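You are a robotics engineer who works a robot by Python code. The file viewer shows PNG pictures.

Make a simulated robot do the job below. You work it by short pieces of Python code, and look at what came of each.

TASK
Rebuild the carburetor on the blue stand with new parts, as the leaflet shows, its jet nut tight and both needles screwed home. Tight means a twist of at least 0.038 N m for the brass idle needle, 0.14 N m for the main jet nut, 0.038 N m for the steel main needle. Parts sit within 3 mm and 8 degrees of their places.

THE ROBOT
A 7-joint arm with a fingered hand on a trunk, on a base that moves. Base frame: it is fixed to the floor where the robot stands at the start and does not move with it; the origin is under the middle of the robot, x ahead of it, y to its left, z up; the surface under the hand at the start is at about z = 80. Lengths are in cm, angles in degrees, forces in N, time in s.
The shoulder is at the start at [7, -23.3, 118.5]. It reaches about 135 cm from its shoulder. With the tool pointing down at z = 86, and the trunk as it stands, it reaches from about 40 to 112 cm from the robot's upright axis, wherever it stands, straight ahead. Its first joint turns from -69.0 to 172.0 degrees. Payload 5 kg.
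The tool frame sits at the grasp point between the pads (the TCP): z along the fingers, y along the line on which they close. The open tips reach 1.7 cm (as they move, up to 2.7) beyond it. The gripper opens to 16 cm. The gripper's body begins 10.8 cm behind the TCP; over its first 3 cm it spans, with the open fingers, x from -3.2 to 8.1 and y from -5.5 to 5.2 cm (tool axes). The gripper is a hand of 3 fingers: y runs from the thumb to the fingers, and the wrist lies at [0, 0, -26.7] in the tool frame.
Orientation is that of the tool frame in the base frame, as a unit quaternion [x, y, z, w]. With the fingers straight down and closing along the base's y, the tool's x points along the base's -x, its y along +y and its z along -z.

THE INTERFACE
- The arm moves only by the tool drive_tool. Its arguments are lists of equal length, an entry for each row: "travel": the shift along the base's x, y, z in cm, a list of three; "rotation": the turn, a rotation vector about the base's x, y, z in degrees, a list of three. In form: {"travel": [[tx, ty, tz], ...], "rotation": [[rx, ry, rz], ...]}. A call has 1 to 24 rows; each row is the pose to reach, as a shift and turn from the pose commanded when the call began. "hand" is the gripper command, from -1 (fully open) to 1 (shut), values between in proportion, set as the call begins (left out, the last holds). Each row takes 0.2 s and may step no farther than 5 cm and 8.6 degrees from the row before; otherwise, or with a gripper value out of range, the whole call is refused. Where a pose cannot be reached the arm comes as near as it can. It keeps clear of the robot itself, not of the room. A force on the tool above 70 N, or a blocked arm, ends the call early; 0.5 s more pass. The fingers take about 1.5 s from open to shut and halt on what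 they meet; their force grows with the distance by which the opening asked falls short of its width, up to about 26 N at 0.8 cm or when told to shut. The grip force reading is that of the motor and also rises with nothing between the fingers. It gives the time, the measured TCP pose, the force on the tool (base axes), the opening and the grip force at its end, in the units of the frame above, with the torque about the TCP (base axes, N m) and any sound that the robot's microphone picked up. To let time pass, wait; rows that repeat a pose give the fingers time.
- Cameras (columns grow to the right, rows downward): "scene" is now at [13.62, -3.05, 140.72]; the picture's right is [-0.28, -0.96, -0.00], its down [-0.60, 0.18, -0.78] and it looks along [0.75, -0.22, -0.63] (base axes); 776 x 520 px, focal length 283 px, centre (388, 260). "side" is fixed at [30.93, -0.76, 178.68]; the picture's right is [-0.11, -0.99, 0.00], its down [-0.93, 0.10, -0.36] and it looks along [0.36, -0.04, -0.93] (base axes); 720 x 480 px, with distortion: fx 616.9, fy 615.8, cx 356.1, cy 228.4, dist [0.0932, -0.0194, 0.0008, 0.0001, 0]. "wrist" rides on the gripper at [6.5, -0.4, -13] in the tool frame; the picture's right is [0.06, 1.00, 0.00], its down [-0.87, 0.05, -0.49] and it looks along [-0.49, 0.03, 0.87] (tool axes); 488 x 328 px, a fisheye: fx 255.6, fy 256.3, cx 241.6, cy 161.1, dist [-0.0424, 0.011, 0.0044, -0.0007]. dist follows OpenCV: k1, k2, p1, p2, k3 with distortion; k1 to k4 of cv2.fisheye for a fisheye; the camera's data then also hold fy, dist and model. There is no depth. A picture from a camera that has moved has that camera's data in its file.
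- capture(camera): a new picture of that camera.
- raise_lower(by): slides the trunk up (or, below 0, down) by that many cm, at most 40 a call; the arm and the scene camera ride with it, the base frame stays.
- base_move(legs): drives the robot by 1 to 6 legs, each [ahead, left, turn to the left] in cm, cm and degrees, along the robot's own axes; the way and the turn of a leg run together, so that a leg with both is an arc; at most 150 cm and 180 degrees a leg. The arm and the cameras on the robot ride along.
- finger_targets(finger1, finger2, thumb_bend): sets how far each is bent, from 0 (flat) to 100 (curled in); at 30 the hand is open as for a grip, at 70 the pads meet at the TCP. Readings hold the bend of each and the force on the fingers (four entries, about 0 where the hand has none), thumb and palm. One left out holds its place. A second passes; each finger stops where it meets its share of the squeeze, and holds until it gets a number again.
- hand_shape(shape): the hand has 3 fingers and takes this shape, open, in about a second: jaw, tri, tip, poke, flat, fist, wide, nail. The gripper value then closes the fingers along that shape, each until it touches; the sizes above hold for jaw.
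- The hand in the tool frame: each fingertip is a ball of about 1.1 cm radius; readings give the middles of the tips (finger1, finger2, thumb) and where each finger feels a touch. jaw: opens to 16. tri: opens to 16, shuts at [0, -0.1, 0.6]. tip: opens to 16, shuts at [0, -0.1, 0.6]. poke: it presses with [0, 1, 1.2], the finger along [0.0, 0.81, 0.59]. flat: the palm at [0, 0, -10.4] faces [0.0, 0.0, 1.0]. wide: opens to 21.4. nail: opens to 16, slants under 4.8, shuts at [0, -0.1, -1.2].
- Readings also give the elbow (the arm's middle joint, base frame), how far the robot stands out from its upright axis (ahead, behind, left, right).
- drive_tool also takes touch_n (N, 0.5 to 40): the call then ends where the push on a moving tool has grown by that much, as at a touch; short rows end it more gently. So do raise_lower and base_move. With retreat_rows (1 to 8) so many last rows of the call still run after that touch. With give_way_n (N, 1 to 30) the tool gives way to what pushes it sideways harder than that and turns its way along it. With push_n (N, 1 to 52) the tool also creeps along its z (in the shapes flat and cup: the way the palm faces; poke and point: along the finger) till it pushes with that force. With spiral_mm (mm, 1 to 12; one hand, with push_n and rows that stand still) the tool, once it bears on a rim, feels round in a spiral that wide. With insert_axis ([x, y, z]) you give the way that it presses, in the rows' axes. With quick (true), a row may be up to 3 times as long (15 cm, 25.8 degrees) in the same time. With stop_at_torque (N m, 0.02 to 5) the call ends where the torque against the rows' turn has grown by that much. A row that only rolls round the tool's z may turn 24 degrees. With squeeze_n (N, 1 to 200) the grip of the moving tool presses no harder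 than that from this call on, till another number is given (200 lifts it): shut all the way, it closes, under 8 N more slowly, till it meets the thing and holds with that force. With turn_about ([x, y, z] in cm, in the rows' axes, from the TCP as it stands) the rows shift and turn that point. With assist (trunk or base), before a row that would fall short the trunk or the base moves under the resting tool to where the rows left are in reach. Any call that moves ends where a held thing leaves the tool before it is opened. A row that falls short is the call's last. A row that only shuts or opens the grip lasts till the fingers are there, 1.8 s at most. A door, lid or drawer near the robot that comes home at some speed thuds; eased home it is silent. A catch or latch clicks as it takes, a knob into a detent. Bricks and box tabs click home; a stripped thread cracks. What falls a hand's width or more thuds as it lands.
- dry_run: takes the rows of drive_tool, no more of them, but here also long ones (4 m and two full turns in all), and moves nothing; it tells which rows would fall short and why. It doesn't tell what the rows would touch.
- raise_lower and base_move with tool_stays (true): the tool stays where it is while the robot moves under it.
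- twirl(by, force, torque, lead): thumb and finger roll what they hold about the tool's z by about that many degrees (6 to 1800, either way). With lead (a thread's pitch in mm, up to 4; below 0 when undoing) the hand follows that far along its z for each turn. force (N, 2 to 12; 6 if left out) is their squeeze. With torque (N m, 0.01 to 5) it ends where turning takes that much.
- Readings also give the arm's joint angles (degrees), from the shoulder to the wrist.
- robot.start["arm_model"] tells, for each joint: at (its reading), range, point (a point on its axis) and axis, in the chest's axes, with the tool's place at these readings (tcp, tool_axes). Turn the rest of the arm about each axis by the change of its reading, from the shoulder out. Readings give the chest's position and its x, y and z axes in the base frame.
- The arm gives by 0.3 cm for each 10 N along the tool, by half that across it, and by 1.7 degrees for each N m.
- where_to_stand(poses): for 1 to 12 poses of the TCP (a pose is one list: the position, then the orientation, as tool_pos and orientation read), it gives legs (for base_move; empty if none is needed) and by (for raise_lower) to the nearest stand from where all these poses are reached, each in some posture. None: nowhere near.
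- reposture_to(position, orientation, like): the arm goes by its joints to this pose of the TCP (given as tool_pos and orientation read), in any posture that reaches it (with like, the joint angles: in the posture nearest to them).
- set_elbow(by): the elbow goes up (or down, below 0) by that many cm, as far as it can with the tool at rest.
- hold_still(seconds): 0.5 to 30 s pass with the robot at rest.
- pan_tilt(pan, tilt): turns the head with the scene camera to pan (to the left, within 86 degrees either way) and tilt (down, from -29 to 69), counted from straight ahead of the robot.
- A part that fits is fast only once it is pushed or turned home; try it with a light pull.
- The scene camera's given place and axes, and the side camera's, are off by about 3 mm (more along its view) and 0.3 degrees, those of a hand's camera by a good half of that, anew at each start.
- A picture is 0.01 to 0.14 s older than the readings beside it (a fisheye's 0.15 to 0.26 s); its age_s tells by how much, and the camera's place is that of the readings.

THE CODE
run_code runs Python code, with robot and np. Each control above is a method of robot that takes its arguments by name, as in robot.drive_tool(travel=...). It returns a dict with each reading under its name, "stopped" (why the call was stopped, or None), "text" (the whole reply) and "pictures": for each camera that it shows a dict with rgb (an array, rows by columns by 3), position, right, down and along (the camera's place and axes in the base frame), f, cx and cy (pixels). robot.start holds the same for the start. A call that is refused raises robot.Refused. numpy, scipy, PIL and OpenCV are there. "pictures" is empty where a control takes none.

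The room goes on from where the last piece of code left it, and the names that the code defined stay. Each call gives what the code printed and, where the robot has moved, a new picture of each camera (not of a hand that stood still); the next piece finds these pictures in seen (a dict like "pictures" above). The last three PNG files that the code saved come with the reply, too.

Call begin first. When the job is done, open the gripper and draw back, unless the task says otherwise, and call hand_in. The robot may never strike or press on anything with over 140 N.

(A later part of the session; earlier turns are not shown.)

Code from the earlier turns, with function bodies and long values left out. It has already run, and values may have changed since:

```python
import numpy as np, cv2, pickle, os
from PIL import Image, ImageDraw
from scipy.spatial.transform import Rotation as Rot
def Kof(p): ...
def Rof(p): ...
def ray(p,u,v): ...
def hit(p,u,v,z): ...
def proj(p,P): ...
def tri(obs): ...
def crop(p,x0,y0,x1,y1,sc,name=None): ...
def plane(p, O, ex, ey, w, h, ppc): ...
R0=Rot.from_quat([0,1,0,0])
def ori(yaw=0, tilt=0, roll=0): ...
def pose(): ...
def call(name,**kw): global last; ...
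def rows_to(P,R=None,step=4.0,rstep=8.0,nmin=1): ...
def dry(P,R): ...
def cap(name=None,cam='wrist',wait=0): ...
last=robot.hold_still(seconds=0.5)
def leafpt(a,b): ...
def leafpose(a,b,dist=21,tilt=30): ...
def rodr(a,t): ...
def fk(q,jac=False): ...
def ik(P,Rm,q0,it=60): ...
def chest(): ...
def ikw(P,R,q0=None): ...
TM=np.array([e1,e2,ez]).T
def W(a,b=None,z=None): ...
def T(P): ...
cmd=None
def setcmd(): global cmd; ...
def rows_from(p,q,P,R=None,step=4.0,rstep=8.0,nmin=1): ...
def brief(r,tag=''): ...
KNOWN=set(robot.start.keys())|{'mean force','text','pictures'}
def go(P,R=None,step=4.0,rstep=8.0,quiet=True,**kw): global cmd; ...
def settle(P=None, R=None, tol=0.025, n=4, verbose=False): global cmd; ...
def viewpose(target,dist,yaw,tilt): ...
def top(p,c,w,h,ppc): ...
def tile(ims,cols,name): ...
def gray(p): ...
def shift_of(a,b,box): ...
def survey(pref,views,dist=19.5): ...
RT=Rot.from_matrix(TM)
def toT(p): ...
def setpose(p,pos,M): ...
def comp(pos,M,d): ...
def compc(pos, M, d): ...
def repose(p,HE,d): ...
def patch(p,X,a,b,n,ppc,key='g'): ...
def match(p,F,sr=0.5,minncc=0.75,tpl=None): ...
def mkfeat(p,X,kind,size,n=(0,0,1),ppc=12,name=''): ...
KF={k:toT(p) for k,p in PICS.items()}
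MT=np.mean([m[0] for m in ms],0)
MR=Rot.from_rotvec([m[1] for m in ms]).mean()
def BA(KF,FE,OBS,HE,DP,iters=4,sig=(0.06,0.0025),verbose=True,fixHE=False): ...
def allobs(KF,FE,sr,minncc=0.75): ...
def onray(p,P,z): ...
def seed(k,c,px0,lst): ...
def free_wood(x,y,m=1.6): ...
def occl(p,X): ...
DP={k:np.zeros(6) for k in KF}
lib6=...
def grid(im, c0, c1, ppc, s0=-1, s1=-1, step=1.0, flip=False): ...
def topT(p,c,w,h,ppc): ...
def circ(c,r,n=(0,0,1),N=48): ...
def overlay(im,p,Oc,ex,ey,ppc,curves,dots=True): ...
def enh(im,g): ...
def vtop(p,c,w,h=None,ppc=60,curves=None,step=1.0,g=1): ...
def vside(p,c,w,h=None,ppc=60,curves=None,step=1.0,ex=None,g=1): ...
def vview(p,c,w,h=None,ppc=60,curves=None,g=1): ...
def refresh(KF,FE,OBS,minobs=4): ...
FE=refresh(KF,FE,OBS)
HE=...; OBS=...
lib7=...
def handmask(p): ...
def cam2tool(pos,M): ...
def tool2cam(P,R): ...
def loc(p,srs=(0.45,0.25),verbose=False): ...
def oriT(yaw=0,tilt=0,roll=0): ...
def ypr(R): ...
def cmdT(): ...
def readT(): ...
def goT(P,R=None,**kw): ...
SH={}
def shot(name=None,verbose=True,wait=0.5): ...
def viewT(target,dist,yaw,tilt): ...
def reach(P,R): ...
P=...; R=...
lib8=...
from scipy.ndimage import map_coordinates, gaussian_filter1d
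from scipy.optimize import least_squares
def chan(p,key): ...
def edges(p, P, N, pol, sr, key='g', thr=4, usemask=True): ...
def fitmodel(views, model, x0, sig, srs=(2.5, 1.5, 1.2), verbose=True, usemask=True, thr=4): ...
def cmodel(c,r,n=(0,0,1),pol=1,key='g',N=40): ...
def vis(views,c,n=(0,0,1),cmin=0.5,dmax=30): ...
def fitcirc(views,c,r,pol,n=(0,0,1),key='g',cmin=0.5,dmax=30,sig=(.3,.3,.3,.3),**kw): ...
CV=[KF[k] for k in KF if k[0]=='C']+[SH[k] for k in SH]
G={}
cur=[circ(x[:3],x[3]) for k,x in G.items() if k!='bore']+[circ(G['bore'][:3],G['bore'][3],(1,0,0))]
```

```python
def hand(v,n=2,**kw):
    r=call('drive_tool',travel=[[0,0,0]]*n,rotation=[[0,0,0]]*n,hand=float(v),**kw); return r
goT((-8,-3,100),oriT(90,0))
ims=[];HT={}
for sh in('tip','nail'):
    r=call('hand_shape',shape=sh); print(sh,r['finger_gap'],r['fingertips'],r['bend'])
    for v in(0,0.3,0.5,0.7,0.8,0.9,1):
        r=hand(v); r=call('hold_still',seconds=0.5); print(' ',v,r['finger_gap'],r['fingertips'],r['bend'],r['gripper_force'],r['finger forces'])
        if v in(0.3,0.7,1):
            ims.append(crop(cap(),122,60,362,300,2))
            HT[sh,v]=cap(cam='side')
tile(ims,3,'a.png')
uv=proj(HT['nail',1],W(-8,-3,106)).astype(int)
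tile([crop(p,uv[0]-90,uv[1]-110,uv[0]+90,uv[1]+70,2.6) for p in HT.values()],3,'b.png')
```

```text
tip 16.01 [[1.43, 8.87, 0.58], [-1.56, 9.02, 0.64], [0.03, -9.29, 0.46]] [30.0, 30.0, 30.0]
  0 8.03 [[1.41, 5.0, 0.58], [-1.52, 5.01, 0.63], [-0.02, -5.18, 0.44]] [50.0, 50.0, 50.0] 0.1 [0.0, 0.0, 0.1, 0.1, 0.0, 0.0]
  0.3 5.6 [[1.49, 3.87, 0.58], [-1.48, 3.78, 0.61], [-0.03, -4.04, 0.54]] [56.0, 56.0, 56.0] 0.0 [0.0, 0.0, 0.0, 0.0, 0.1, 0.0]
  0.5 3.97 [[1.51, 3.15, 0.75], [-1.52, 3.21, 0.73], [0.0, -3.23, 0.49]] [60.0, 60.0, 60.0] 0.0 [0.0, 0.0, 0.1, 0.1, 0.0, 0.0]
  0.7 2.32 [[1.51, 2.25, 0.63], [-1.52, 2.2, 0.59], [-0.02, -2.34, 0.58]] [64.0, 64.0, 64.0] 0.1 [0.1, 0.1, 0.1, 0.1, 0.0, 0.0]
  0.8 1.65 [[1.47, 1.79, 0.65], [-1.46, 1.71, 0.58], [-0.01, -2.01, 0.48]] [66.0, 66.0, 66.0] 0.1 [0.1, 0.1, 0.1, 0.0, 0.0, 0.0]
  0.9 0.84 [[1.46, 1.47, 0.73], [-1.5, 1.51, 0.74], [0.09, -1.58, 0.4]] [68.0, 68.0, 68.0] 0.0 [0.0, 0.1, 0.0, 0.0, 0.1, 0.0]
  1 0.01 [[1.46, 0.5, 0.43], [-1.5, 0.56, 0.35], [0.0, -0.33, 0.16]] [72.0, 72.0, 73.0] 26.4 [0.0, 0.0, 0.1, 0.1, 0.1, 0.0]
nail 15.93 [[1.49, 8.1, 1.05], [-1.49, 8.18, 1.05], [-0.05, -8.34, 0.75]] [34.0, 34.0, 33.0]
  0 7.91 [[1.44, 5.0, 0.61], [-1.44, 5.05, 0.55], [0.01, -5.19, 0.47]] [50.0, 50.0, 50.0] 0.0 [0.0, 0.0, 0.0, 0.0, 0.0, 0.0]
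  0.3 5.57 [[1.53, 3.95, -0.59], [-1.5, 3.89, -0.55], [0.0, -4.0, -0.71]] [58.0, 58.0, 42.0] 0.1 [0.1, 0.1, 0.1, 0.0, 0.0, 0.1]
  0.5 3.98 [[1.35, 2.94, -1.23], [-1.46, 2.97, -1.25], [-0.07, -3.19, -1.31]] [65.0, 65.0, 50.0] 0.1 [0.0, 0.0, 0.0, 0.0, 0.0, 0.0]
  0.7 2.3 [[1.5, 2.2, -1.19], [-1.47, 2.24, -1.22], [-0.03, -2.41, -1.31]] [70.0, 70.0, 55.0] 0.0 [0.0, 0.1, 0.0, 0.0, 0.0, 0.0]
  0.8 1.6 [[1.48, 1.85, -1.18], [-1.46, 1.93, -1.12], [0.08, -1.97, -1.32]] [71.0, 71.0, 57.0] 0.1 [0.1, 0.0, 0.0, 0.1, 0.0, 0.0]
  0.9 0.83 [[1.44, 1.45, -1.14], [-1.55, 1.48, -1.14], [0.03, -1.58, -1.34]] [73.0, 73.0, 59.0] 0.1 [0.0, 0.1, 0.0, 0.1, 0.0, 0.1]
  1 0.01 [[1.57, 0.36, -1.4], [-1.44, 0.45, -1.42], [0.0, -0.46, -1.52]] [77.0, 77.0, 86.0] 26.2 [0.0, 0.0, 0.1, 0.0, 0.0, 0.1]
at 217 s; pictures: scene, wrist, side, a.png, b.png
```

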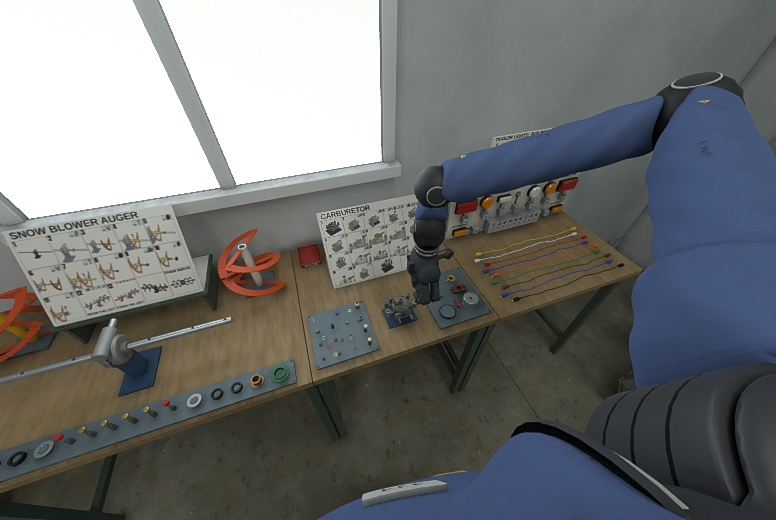

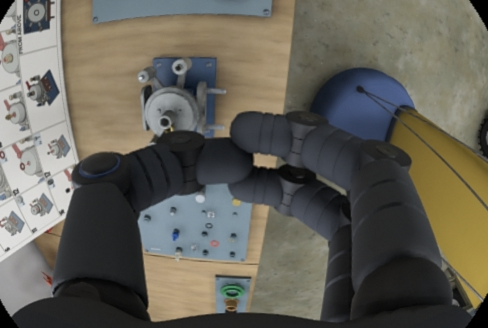

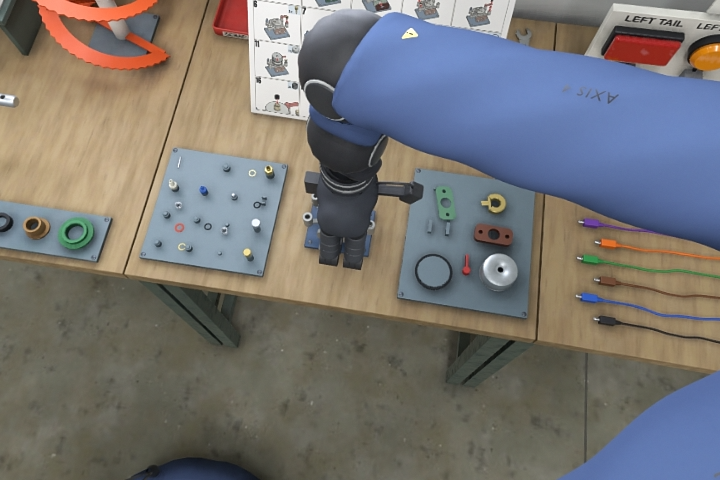

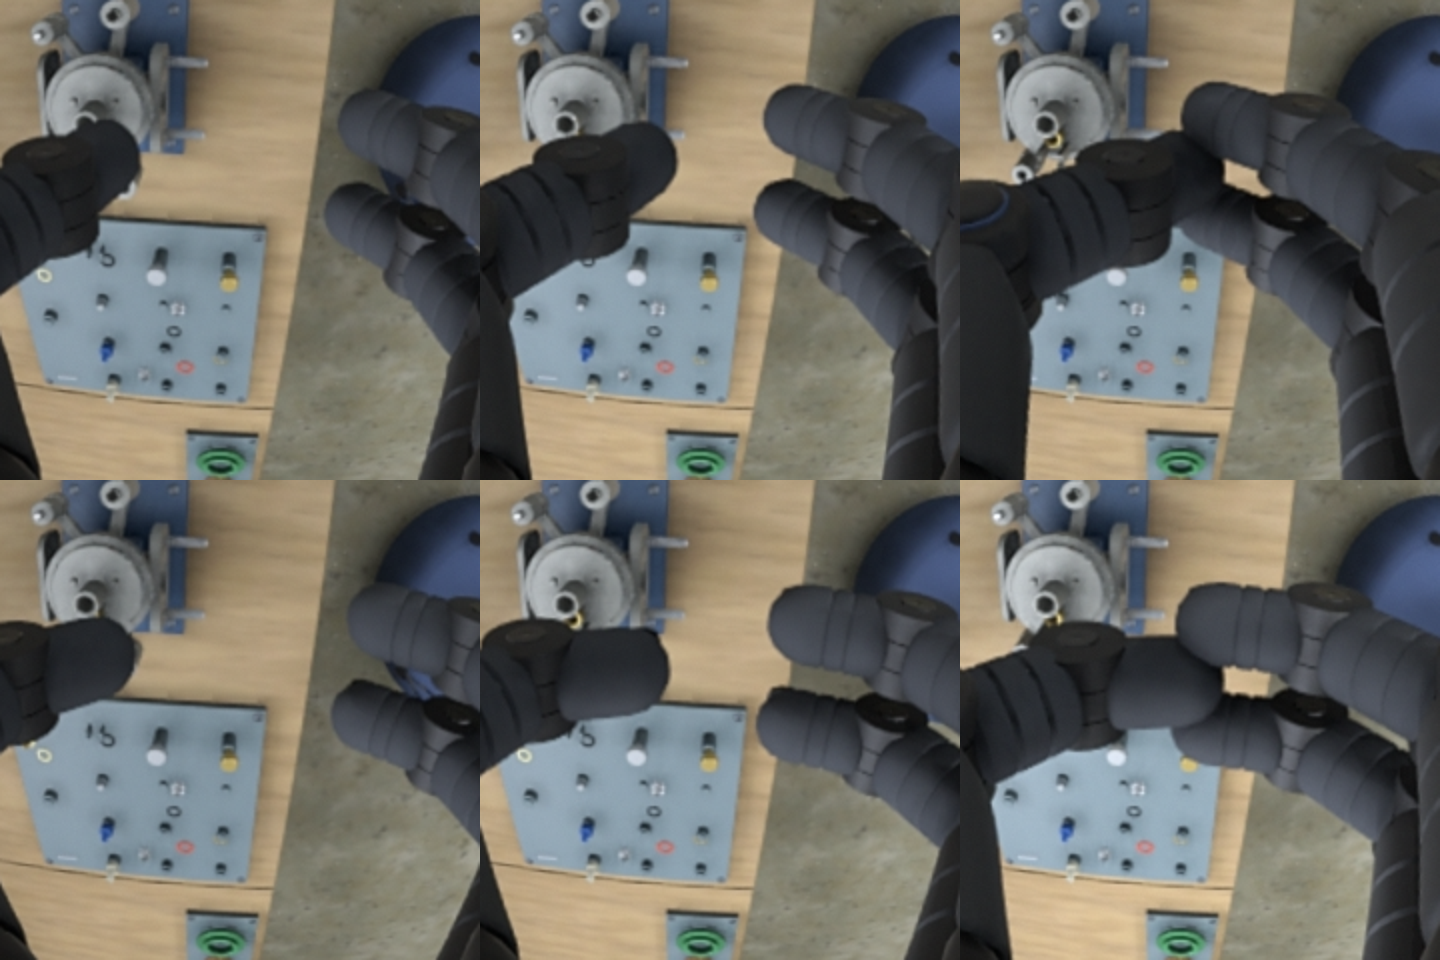

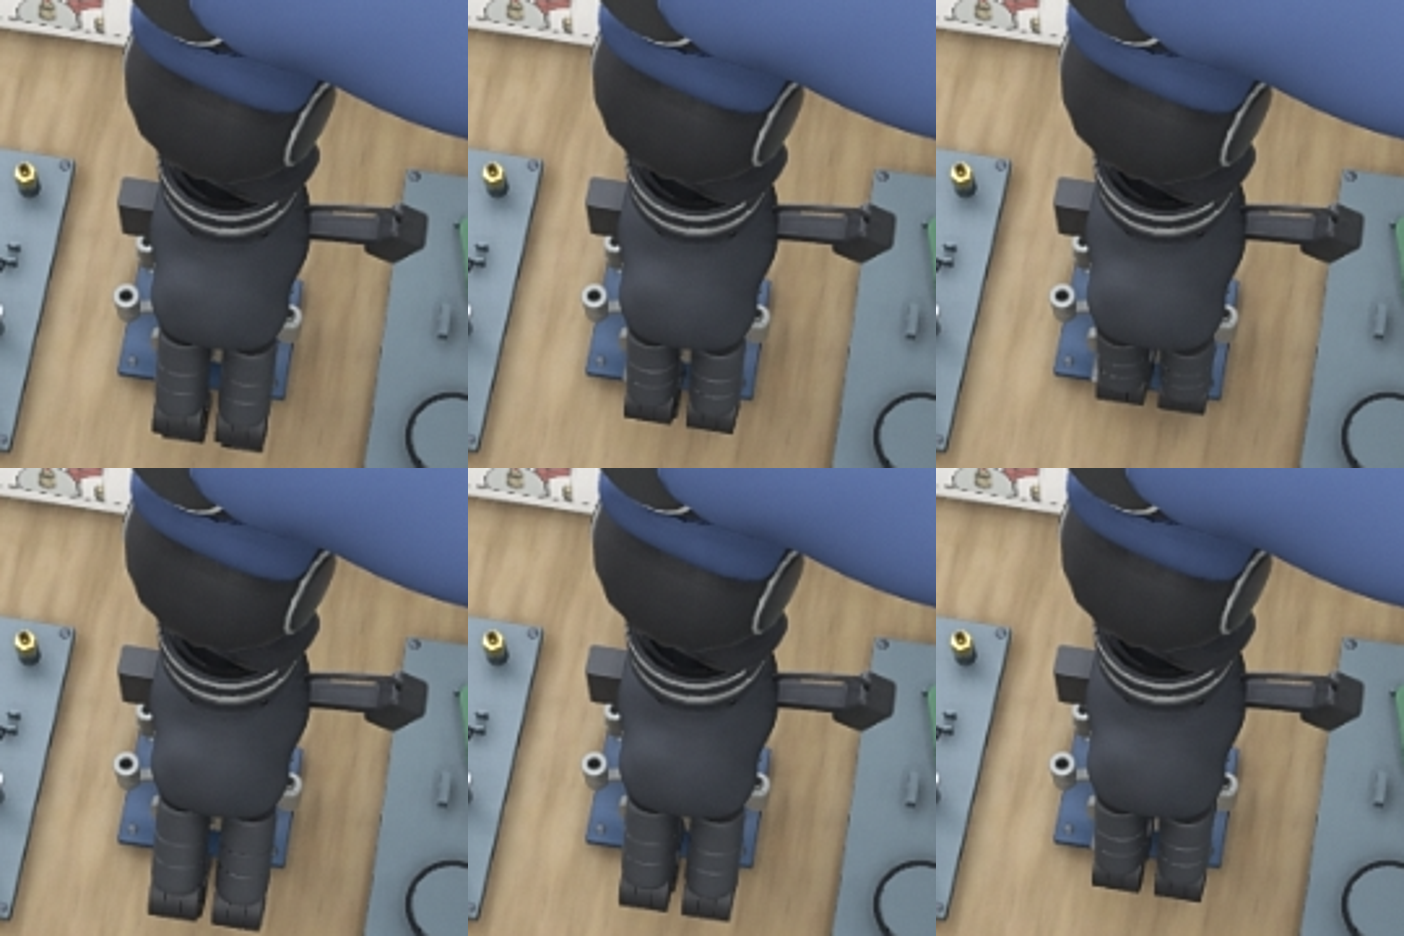

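```python
hand(0.8)
Sd=seen['side']; Sc=seen['scene']; print(Sc['position'],T(Sc['position']),T(Sd['position']))
for dist in(30,38):
  Pw=Sd['position']+dist*Sd['along']; Pt=T(Pw); print('P',Pt)
  for nm,R in[('fwd y-vert',oriT(0,80)*Rot.from_euler('z',90,degrees=True)),('left',oriT(90,90)),('left2',oriT(90,90)*Rot.from_euler('z',180,degrees=True)),('left135',oriT(135,90)),('left135b',oriT(135,90)*Rot.from_euler('z',180,degrees=True)),('back',oriT(180,80)),('left up',oriT(110,130)),('down',oriT(0,0)),('l45',oriT(110,50))]:
    print(nm,reach(Pt,R))
```

```text
[ 23.52  35.14 167.74] [-54.641  24.033 167.74 ] [-37.992  -8.625 178.68 ]
P [-27.196  -6.893 150.744]
fwd y-vert (array([126., 137., -48., 144., -59.,   8., 145.]), np.False_, np.float64(0.0))
left (array([101., 110., -92., 132.,  -2.,  67.,   7.]), np.True_, np.float64(11.5))
left2 (array([  79.,  111.,  -78.,  132.,   11.,   67., -171.]), np.True_, np.float64(1.4))
left135 (array([ 99.,  84., -87., 119., -42., 102., -33.]), np.True_, np.float64(13.0))
left135b (array([ 111.,   83., -100.,  119.,  -45.,  102.,  143.]), np.True_, np.float64(12.6))
back (array([ 106.,   66., -100.,  118.,    5.,  115.,   -0.]), np.False_, np.float64(0.0))
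left up (array([ 59.,  88., -90., 129.,  83.,  65.,  50.]), np.True_, np.float64(1.4))
down (array([ 170.,   56., -130.,  136.,  -84.,   53.,   64.]), np.False_, np.float64(0.0))
l45 (array([134.,  84., -94., 125., -84.,  71., -49.]), np.False_, np.float64(0.0))
P [-24.318  -6.431 143.294]
fwd y-vert (array([121., 147., -78., 144., -49., -14., 121.]), np.False_, np.float64(0.0))
left (array([ 90., 107., -94., 131.,  -3.,  66.,  -6.]), np.True_, np.float64(13.4))
left2 (array([  37.,  111.,  -59.,  130.,   26.,   65., -172.]), np.False_, np.float64(0.0))
left135 (array([ 109.,   82., -118.,  117.,   17.,  101.,    9.]), np.True_, np.float64(14.1))
left135b (array([ 142.,   76., -147.,  117.,  -23.,  101.,  145.]), np.False_, np.float64(0.0))
back (array([ 111.,   62., -118.,  115.,   23.,  115.,    5.]), np.False_, np.float64(0.0))
left up (array([ 28.,  81., -62., 123.,  81.,  70.,  48.]), np.True_, np.float64(3.3))
down (array([ 165.,   58., -128.,  139.,  -84.,   44.,   70.]), np.False_, np.float64(0.0))
l45 (array([118.,  85., -88., 126., -82.,  64., -50.]), np.True_, np.float64(1.6))
at 220 s; pictures: scene, wrist, side
```

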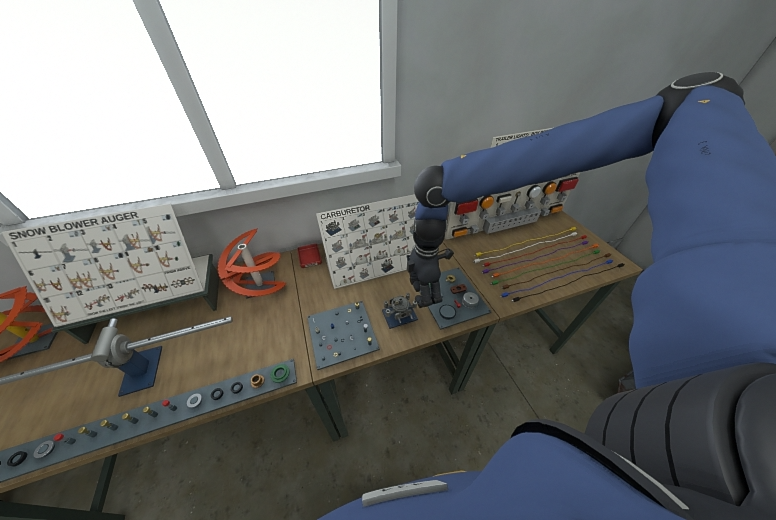

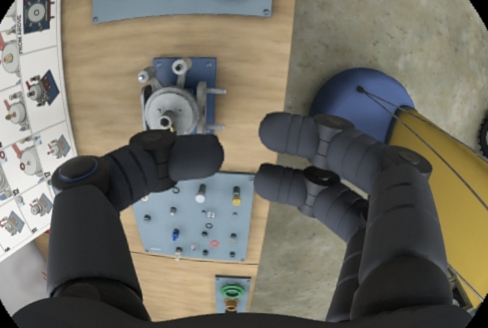

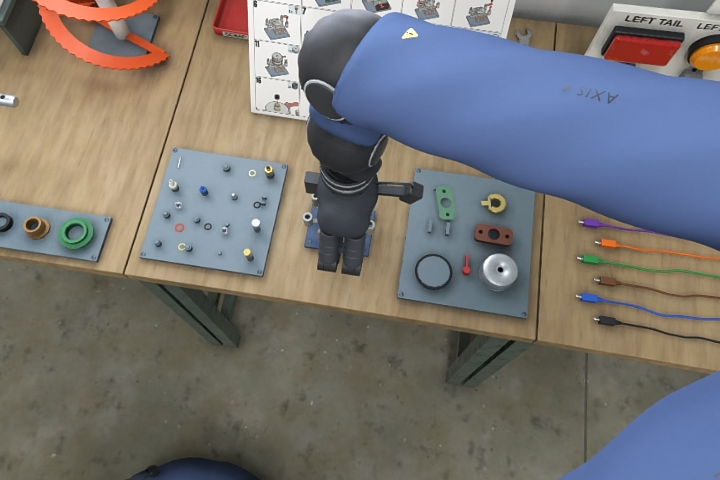

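```python
goT((-15,-6,118),oriT(90,45),quiet=False)
Pi=np.array([-27.2,-6.9,152]); print(dry(W(Pi),RT*oriT(90,90)))
goT(Pi,oriT(90,90),quiet=False); print(last['joint angles'])
def toolview(p,axis,c=(0,0,-1),w=10,h=8,ppc=70):
    P,R=readT(); q=toT(p); c=np.array(c,float)
    ex,ey={'x':([0,1,0],[0,0,1]),'y':([1,0,0],[0,0,1]),'z':([0,1,0],[1,0,0])}[axis]
    im=plane(q,P+R.apply(c),R.apply(ex),R.apply(ey),w,h,ppc); im=enh(im,0.6)
    return grid(im,c@ex,c@ey,ppc,1,1)
ims=[]
for sh in('nail','tip'):
    call('hand_shape',shape=sh)
    for v in(0.7,0.9):
        hand(v); ims.append(toolview(cap(cam='side',wait=0.5),'x'))
tile(ims,2,'a.png')
```

```text
t 222.1 pos [-14.91  -6.19 117.96] F [ 0.1  0.9 -0.4] T [ 0.02 -0.03 -0.02] gap 1.53 gf 0.1 ff [0.0, 0.0, 0.1, 0.0, 0.0, 0.0] stop None {"joints allow a turn about the tool's z of": [210.0, -130.0]}
   err [ 0.086 -0.189 -0.04 ] 0.48
every row is in reach
fingertips at the last pose, as now bent (base frame): [[39.7, -2.5, 150.5], [39.7, -2.5, 153.5], [43.3, -3.6, 152.0]]
 t 224.7 pos [-27.17  -6.96 151.76] F [ 0.4 -0.2 -0.4] T [0.03 0.03 0.06] gap 1.53 gf 0.0 ff [0.0, 0.0, 0.0, 0.1, 0.0, 0.1] stop None {"joints allow a turn about the tool's z of": [170.0, -180.0]}
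   err [ 0.033 -0.06  -0.24 ] 0.06
[133.7, 111.1, -110.8, 132.6, -19.2, 66.0, 6.5]
at 237 s; pictures: scene, wrist, side, a.png
```

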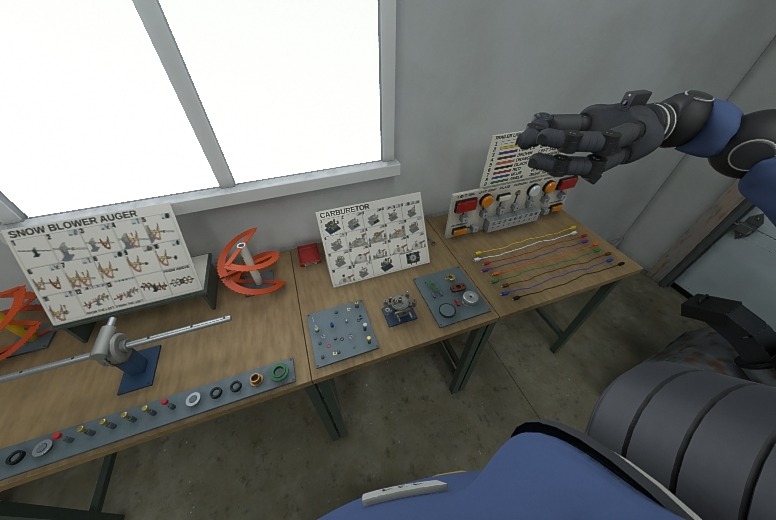

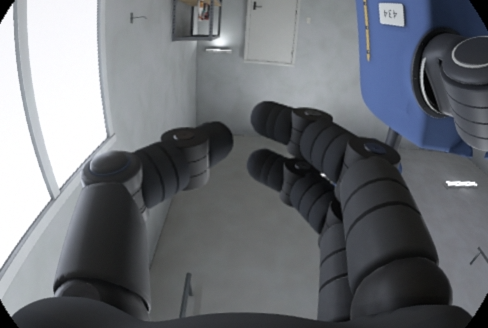

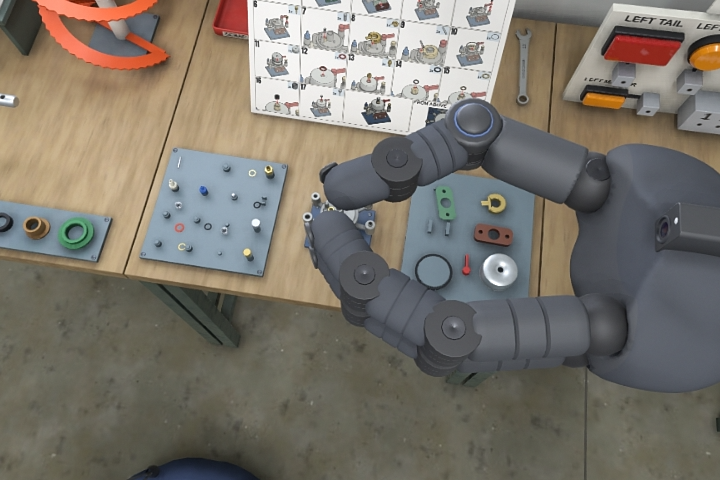

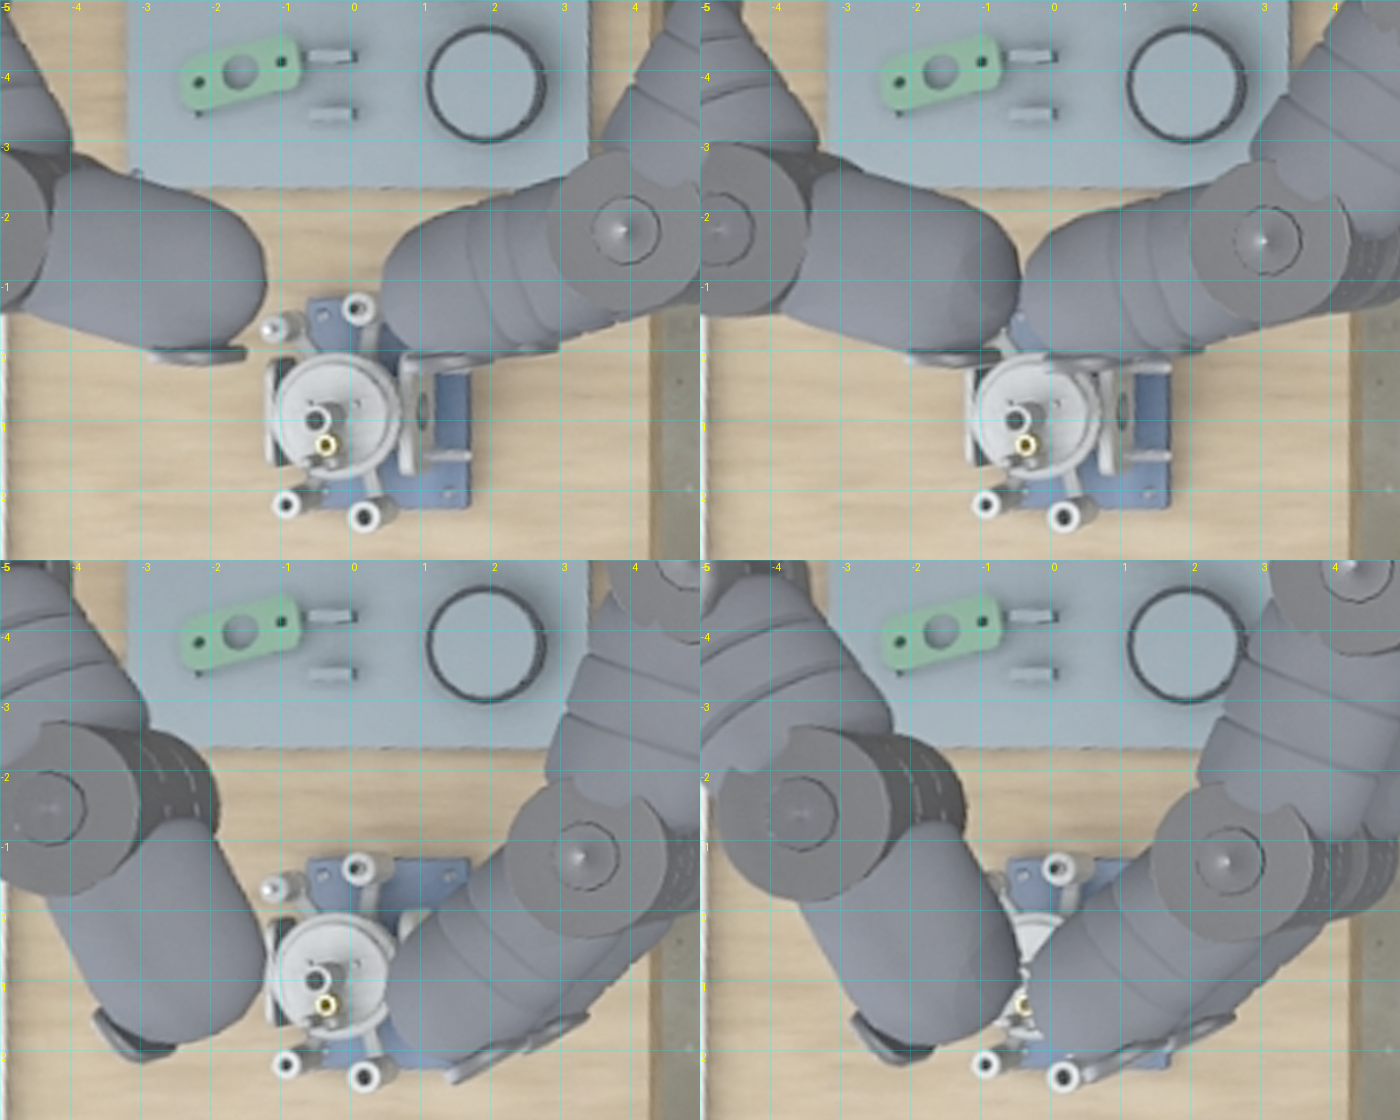

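```python
sc=T(Sc['position']); 
for P in([-33,5,160],[-36,8,162],[-30,0,160]):
    P=np.array(P,float); d=sc-P; y=np.degrees(np.arctan2(d[1],d[0])); t=90+np.degrees(np.arcsin(d[2]/np.linalg.norm(d)))
    print(P,np.linalg.norm(d),y,t,reach(P,oriT(y,t)),dry(W(P),RT*oriT(y,t))[:150])
for P in([-29,-7,156],[-28,-3,155]):
  for y,t in[(110,130),(120,140),(130,150),(90,140)]:
    print(P,y,t,dry(W(np.array(P,float)),RT*oriT(y,t))[:150])
```

```text
[-33.   5. 160.] 29.841277941051516 138.66887462262335 105.0328181384335 (array([ 80.,  75., -79., 132.,  57.,  74.,  59.]), np.True_, np.float64(12.4)) every row is in reach
fingertips at the last pose, as now bent (base frame): [[37.5, 11.0, 158.9], [38.0, 10.4, 161.8], [40.4, 12.3, 160.3]]
[-36.   8. 162.] 25.248702446757274 139.30152711974765 103.14042359492078 (array([ 88.,  74., -83., 135.,  51.,  70.,  53.]), np.True_, np.float64(8.6)) every row is in reach
fingertips at the last pose, as now bent (base frame): [[35.5, 14.6, 160.8], [35.8, 14.1, 163.8], [38.3, 16.0, 162.3]]
[-30.   0. 160.] 35.28000676737194 135.71576555384075 102.67307299015285 (array([ 68.,  75., -65., 125.,  66.,  79.,  72.]), np.True_, np.float64(18.4)) every row is in reach
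fingertips at the last pose, as now bent (base frame): [[39.1, 5.4, 158.8], [39.5, 4.9, 161.8], [42.0, 6.6, 160.3]]
[-29, -7, 156] 110 130 every row is in reach
fingertips at the last pose, as now bent (base frame): [[38.4, -0.3, 155.4], [38.6, -2.2, 157.7], [41.6, -1.1, 156.5]]
[-29, -7, 156] 120 140 every row is in reach
fingertips at the last pose, as now bent (base frame): [[38.2, -0.5, 155.7], [38.7, -2.7, 157.6], [41.5, -0.9, 156.5]]
[-29, -7, 156] 130 150 every row is in reach
fingertips at the last pose, as now bent (base frame): [[38.0, -0.8, 155.9], [39.1, -3.1, 157.5], [41.4, -0.7, 156.6]]
[-29, -7, 156] 90 140 every row is in reach
fingertips at the last pose, as now bent (base frame): [[39.0, 0.3, 155.7], [38.4, -1.9, 157.6], [41.6, -1.7, 156.5]]
[-28, -3, 155] 110 130 every row is in reach
fingertips at the last pose, as now bent (base frame): [[40.4, 3.3, 154.4], [40.6, 1.4, 156.7], [43.6, 2.5, 155.5]]
[-28, -3, 155] 120 140 every row is in reach
fingertips at the last pose, as now bent (base frame): [[40.2, 3.1, 154.7], [40.8, 0.9, 156.6], [43.5, 2.7, 155.5]]
[-28, -3, 155] 130 150 every row is in reach
fingertips at the last pose, as now bent (base frame): [[40.0, 2.8, 154.9], [41.1, 0.5, 156.5], [43.4, 2.9, 155.6]]
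[-28, -3, 155] 90 140 every row is in reach
fingertips at the last pose, as now bent (base frame): [[41.0, 3.9, 154.7], [40.4, 1.7, 156.6], [43.7, 1.9, 155.5]]
at 237 s; pictures: scene, wrist, side
```

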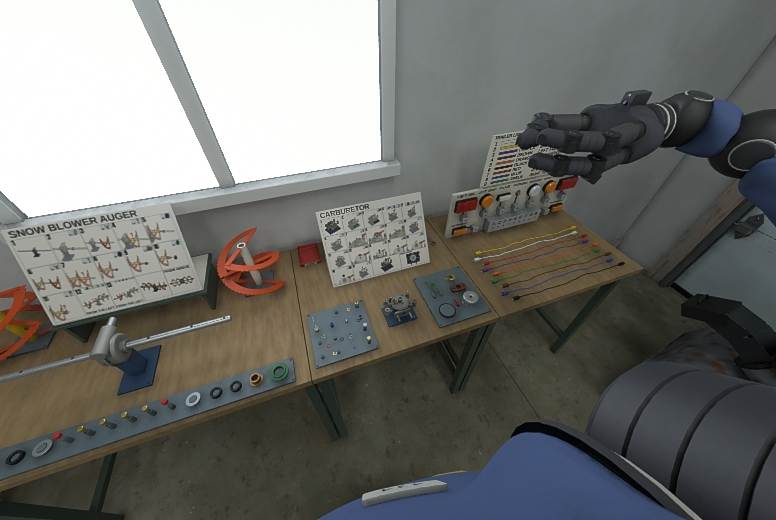

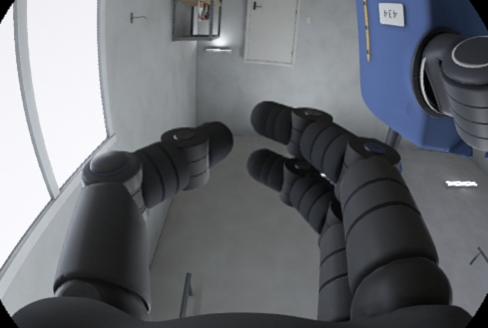

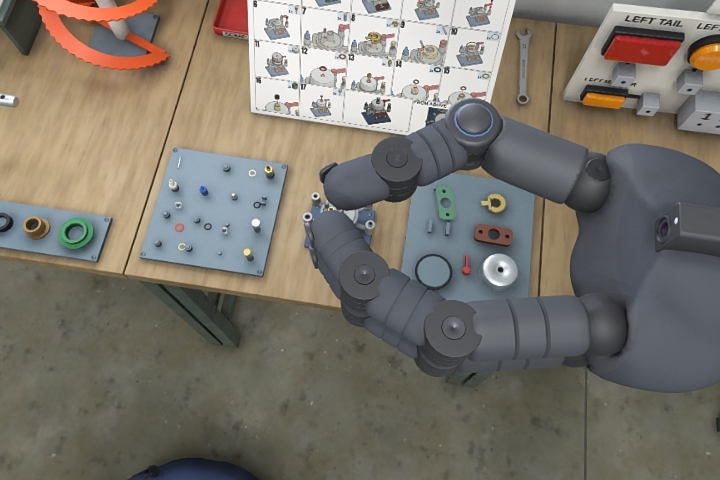

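```python
goT((-29,-7,156),oriT(130,152),quiet=False); print(last['joint angles'])
ims=[]
for sh,vs in(('tip',(0.85,)),('nail',(0.7,0.9,1.0))):
    call('hand_shape',shape=sh)
    for v in vs:
        hand(v,squeeze_n=5); p=cap(cam='side',wait=0.5); print(last['fingertips'],last['finger_gap'],last['gripper_force'])
        ims.append(toolview(p,'z',(0,0,0 if sh=='nail' else 0.6)))
tile(ims,2,'a.png')
```

```text
t 247.6 pos [-28.99  -7.05 155.97] F [ 0.1  0.3 -0.2] T [-0.03 -0.03  0.01] gap 0.87 gf 0.1 ff [0.0, 0.0, 0.0, 0.1, 0.1, 0.1] stop None {"joints allow a turn about the tool's z of": [100.0, -240.0]}
   err [ 0.013 -0.055 -0.03 ] 0.09
[5.4, 65.5, -23.5, 136.8, 69.7, 55.6, 66.0]
[[1.53, 1.64, 0.6], [-1.52, 1.65, 0.55], [-0.03, -1.79, 0.48]] 1.2 0.1
[[1.48, 2.27, -1.15], [-1.5, 2.27, -1.31], [0.03, -2.43, -1.35]] 2.4 0.1
[[1.49, 1.4, -1.19], [-1.51, 1.35, -1.09], [0.0, -1.55, -1.31]] 0.74 0.1
[[1.51, 0.64, -1.18], [-1.57, 0.54, -1.17], [0.03, -0.92, -1.37]] 0.01 5.1
at 260 s; pictures: scene, wrist, side, a.png
```

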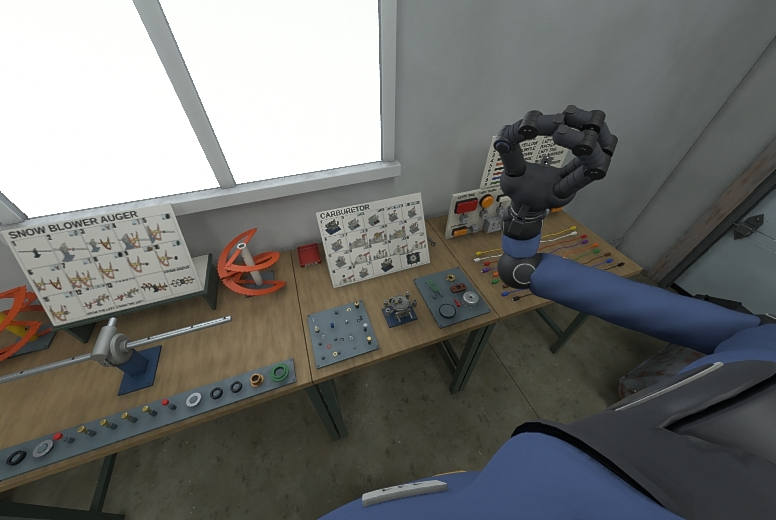

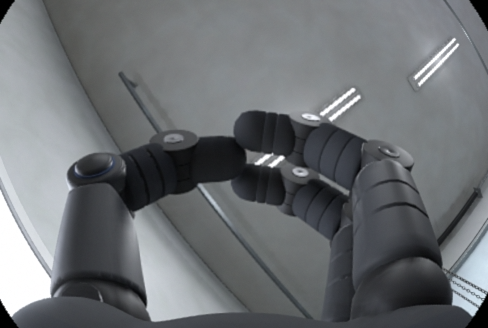

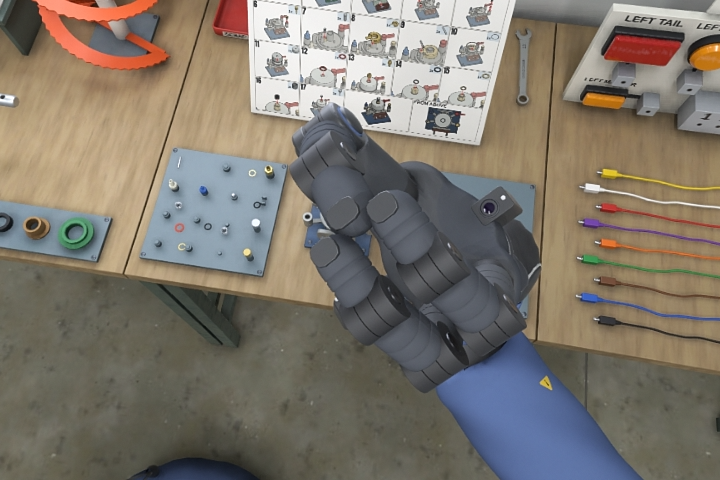

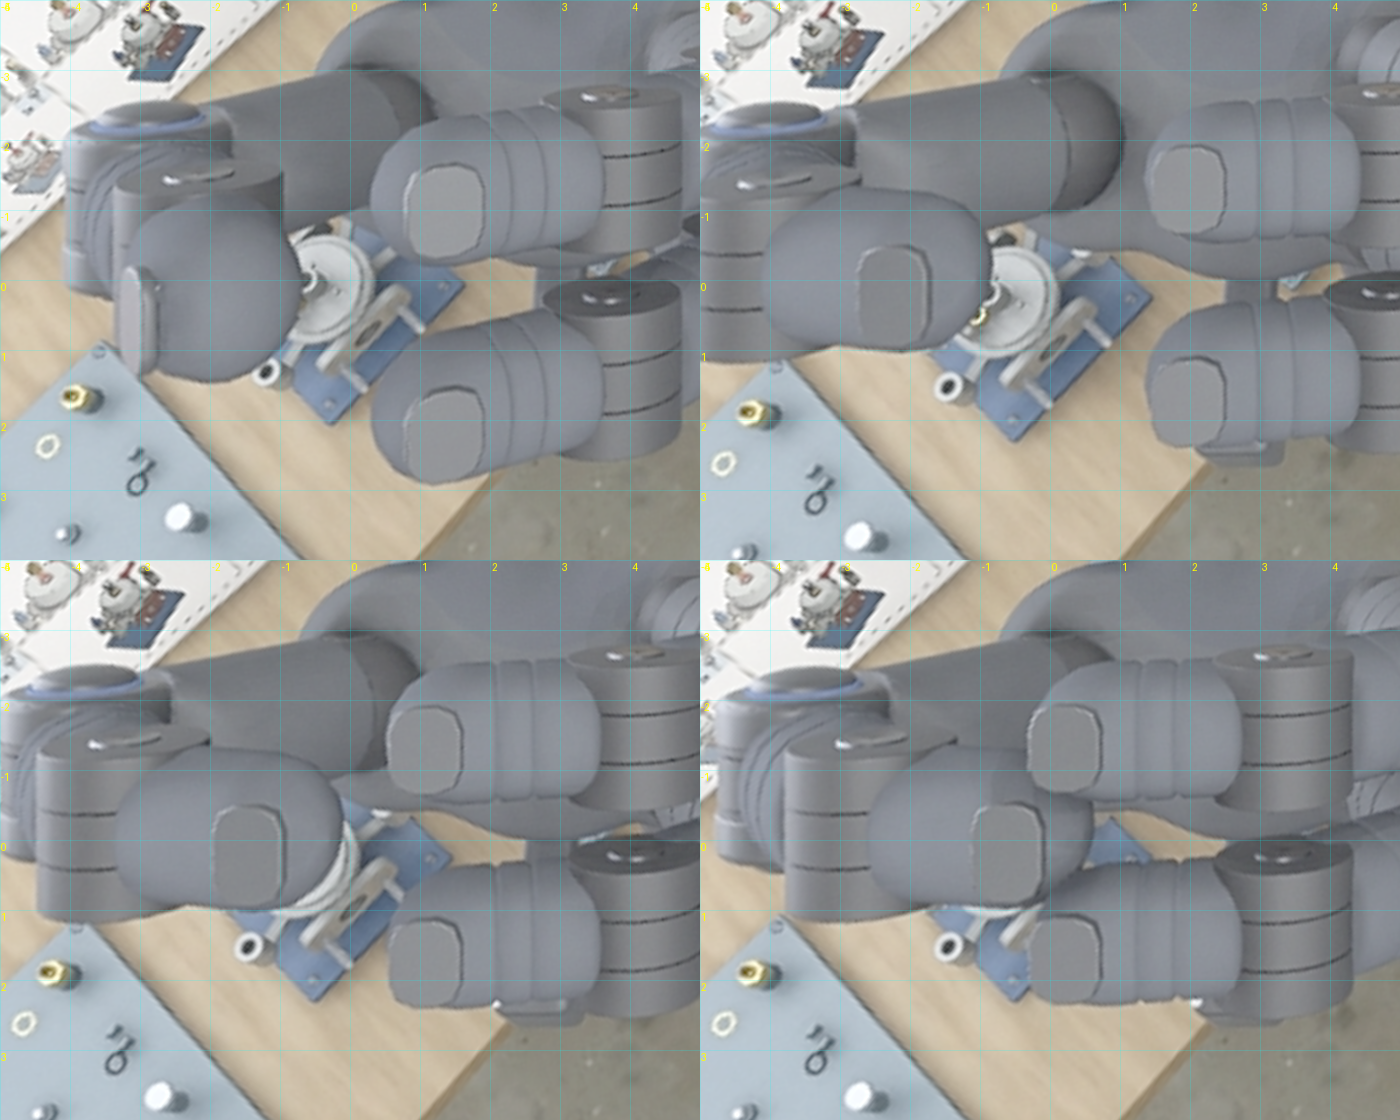

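```python
KNOWN|={"joints allow a turn about the tool's z of"}
hand(0.7)
goT((-27.2,-6.9,152),oriT(90,90)); goT((-15,-6,118),oriT(90,45)); goT((0,0,102),oriT(0,0)); print(last['joint angles'])
goT((10,0,92),oriT(0,0)); goT((10,0,81.5),oriT(0,0)); q=shot(); print(last['joint angles'])
def descend(d,touch=1.5,step=0.1,axis=(0,0,-1),**kw):
    global cmd
    n=int(np.ceil(d/step)); ax=TM@np.array(axis,float); done=0
    while done<n:
        m=min(24,n-done)
        r=call('drive_tool',travel=[(ax*d/n*(i+1)).tolist() for i in range(m)],rotation=[[0,0,0]]*m,touch_n=touch,**kw); done+=m
        if r['stopped']: setcmd(); break
        cmd=(cmd[0]+ax*d/n*m,cmd[1])
    return r
r=descend(2.0,2); print(r['text'])
q=shot(); brief(last); print(last['fingertips'])
```

```text
t 268.4 pos [-15.2   -6.37 117.96] F [ 0.3 -0.3 -0.5] T [-0.01 -0.    0.  ] gap 2.2 gf 0.0 ff [0.1, 0.0, 0.0, 0.0, 0.0, 0.1] stop None 
   err [-0.196 -0.37  -0.04 ] 0.29
[-59.5, 145.4, 33.2, 116.2, -46.0, 6.6, 71.8]
 t 272.6 pos [ 4.33 -0.03 97.45] F [-0.5  0.1 -0.9] T [-0.   -0.03 -0.01] gap 2.21 gf 0.1 ff [0.1, 0.1, 0.0, 0.0, 0.0, 0.1] stop None {'out of reach, approached as far as the arm can': 'row 2 (row 2: joint 1, 2 at its end (1 is at the shoulder); short by 0.7 cm and 0.0 degrees)'}
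   err [-5.666 -0.034  5.45 ] 0.42
 t 273.6 pos [ 4.52 -0.14 97.17] F [-0.2 -0.1  0. ] T [0.   0.   0.02] gap 2.21 gf 0.0 ff [0.0, 0.0, 0.0, 0.0, 0.0, 0.0] stop None {'out of reach, approached as far as the arm can': 'row 1 (row 1: joint 1, 2 at its end (1 is at the shoulder); short by 3.3 cm and 0.0 degrees)'}
   err [-5.482 -0.139 15.67 ] 0.42
loc [ 4.507 -0.257 97.207] ypr [ 0.11  0.23 -0.11] n 57 sd [0.007 0.009 0.008] d [-0.03   0.004 -0.029]
[-66.2, 146.7, 35.4, 108.3, -45.9, 6.6, 68.1]
time: 276.3
tool_pos: [73.84, -3.99, 96.68]
orientation: [0.132, 0.991, 0.003, 0.004]
wrist_force: [-1.1, -0.3, 0.1]
torque: [0.03, 0.02, -0.01]
finger_gap: 2.21
gripper_force: 0.0
shape: nail
bend: [70.0, 70.0, 54.0]
finger forces: [0.0, 0.0, 0.0, 0.0, 0.0, 0.1]
fingertips: [[1.48, 2.09, -1.2], [-1.54, 2.19, -1.18], [0.06, -2.41, -1.26]]
joint angles: [-66.4, 146.6, 34.6, 108.4, -44.6, 6.3, 68.0]
elbow: [48.3, -22.03, 162.45]
out of reach, approached as far as the arm can: row 9 (row 9: joint 1, 2 at its end (1 is at the shoulder); short by 0.3 cm and 0.0 degrees)
joints allow a turn about the tool's z of: [100.0, -240.0]
trunk travel left (down, up): [-85.0, 9.0]
robot x, y, heading: [11.83, 42.14, -15.4]
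stands out: [77.7, 28.0, 28.0, 63.0]
chest position: [12.21, 41.35, 146.06]
chest axes: [[0.9647, -0.2632, -0.0047], [0.2632, 0.9647, 0.004], [0.0035, -0.0051, 1.0]]
head pan, tilt: [-20.0, 45.0]
loc [ 4.284 -0.342 96.67 ] ypr [0.12 0.34 0.42] n 53 sd [0.007 0.009 0.008] d [0.014 0.106 0.036]
 t 276.8 pos [ 4.25 -0.38 96.67] F [-0.1  0.  -0.2] T [0.01 0.01 0.02] gap 2.21 gf 0.0 ff [0.0, 0.0, 0.0, 0.0, 0.0, 0.0] stop None 
[[1.48, 2.09, -1.2], [-1.54, 2.19, -1.18], [0.06, -2.41, -1.26]]
at 277 s; pictures: scene, wrist, side
```

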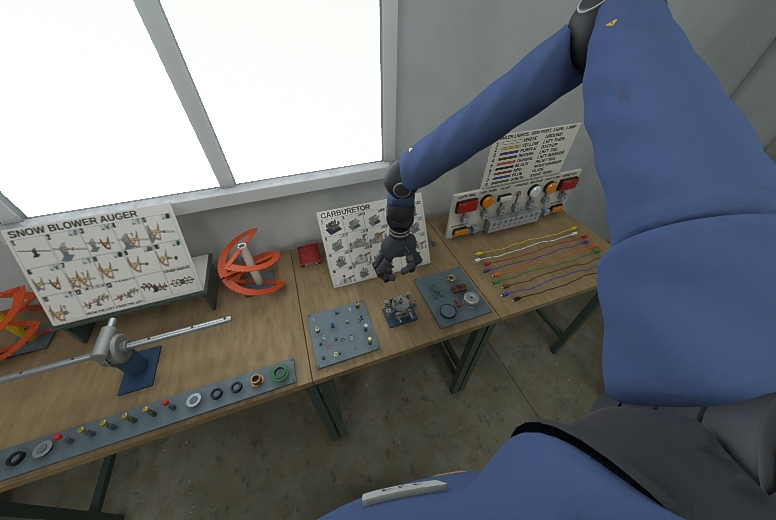

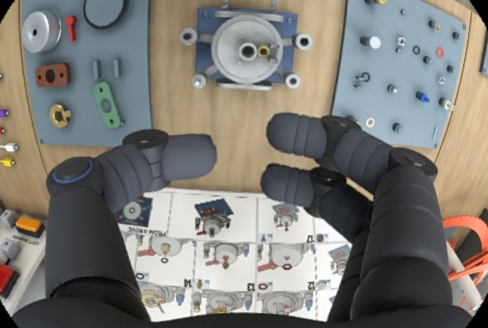

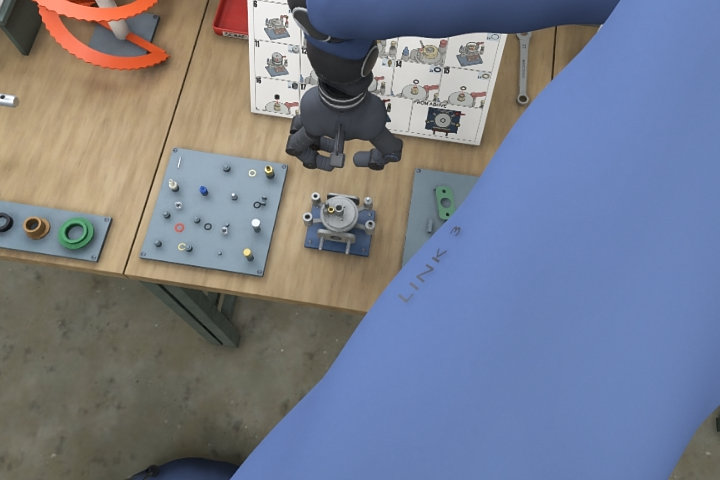

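```python
class Stop(Exception): pass
def short(r): return [k for k in r if 'out of reach' in k]
def goT(P,R=None,ok=False,**kw):
    r=go(W(np.array(P,float)),cmd[1] if R is None else RT*R,**kw)
    if short(r): setcmd(); raise Stop('out of reach')
    if r['stopped'] and not ok: raise Stop(r['stopped'])
    return r
def repost(P,R,q0=None):
    global cmd
    Pw=W(np.array(P,float)); q,e,m=ikw(Pw,RT*R,q0); 
    r=call('reposture_to',position=Pw.tolist(),orientation=(RT*R).as_quat().tolist(),like=q.tolist()); cmd=(Pw,RT*R); brief(r); print(r['joint angles'])
setcmd(); goT((-4,0,112),oriT(0,0)); repost((-5,0,113),oriT(0,0))
goT((10,0,96),oriT(0,0)); goT((10,0,81.5),oriT(0,0)); q=shot(); print(last['joint angles'])
r=descend(2.0,2); print(r['text'])
q=shot(); brief(last); print(last['fingertips'])
```

```text
t 292.7 pos [ -5.03  -0.05 113.13] F [ 0.1 -0.7 -0.1] T [ 0.01 -0.02  0.01] gap 2.21 gf 0.1 ff [0.0, 0.0, 0.1, 0.0, 0.0, 0.0] stop None 
[118.7, 47.7, -123.9, 124.2, -69.9, 8.8, 72.8]
loc [10.03  -0.069 81.548] ypr [-0.22 -0.1  -0.03] n 19 sd [0.009 0.009 0.011] d [-0.016  0.012 -0.017]
[88.2, 36.0, -123.2, 89.6, -55.8, -1.6, 54.1]
time: 300.8
tool_pos: [79.45, -5.16, 79.86]
orientation: [0.136, 0.991, 0.0, -0.001]
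wrist_force: [0.6, -0.2, 0.2]
torque: [0.0, -0.03, 0.05]
finger_gap: 2.42
gripper_force: 0.0
shape: nail
bend: [70.0, 69.0, 54.0]
finger forces: [0.1, 0.2, 0.1, 0.0, 0.0, 0.0]
fingertips: [[1.48, 2.09, -1.2], [-1.49, 2.25, -1.27], [0.06, -2.41, -1.26]]
joint angles: [86.8, 35.5, -123.1, 88.4, -55.0, -2.0, 53.5]
elbow: [49.81, -23.66, 140.76]
joints allow a turn about the tool's z of: [130.0, -230.0]
trunk travel left (down, up): [-84.7, 9.3]
robot x, y, heading: [11.83, 42.14, -15.4]
stands out: [85.2, 28.0, 28.0, 64.0]
chest position: [12.19, 41.4, 145.6]
chest axes: [[0.9647, -0.2632, -0.0051], [0.2632, 0.9647, 0.004], [0.0039, -0.0052, 1.0]]
head pan, tilt: [-20.0, 45.0]
stopped in row 18: the force on the tool changed by as much as was asked; the commanded pose now lies on the row's line, as far along as the tool got
loc [ 9.993  0.008 79.839] ypr [-0.27 -0.09 -0.01] n 12 sd [0.013 0.012 0.013] d [-0.009 -0.024  0.02 ]
 t 301.3 pos [ 9.91 -0.04 79.86] F [ 0.4 -0.3 -0. ] T [-0.01  0.02  0.01] gap 2.42 gf 0.1 ff [0.1, 0.3, 0.0, 0.0, 0.0, 0.0] stop None 
[[1.48, 2.09, -1.2], [-1.49, 2.25, -1.27], [0.06, -2.41, -1.26]]
at 301 s; pictures: scene, wrist, side
```

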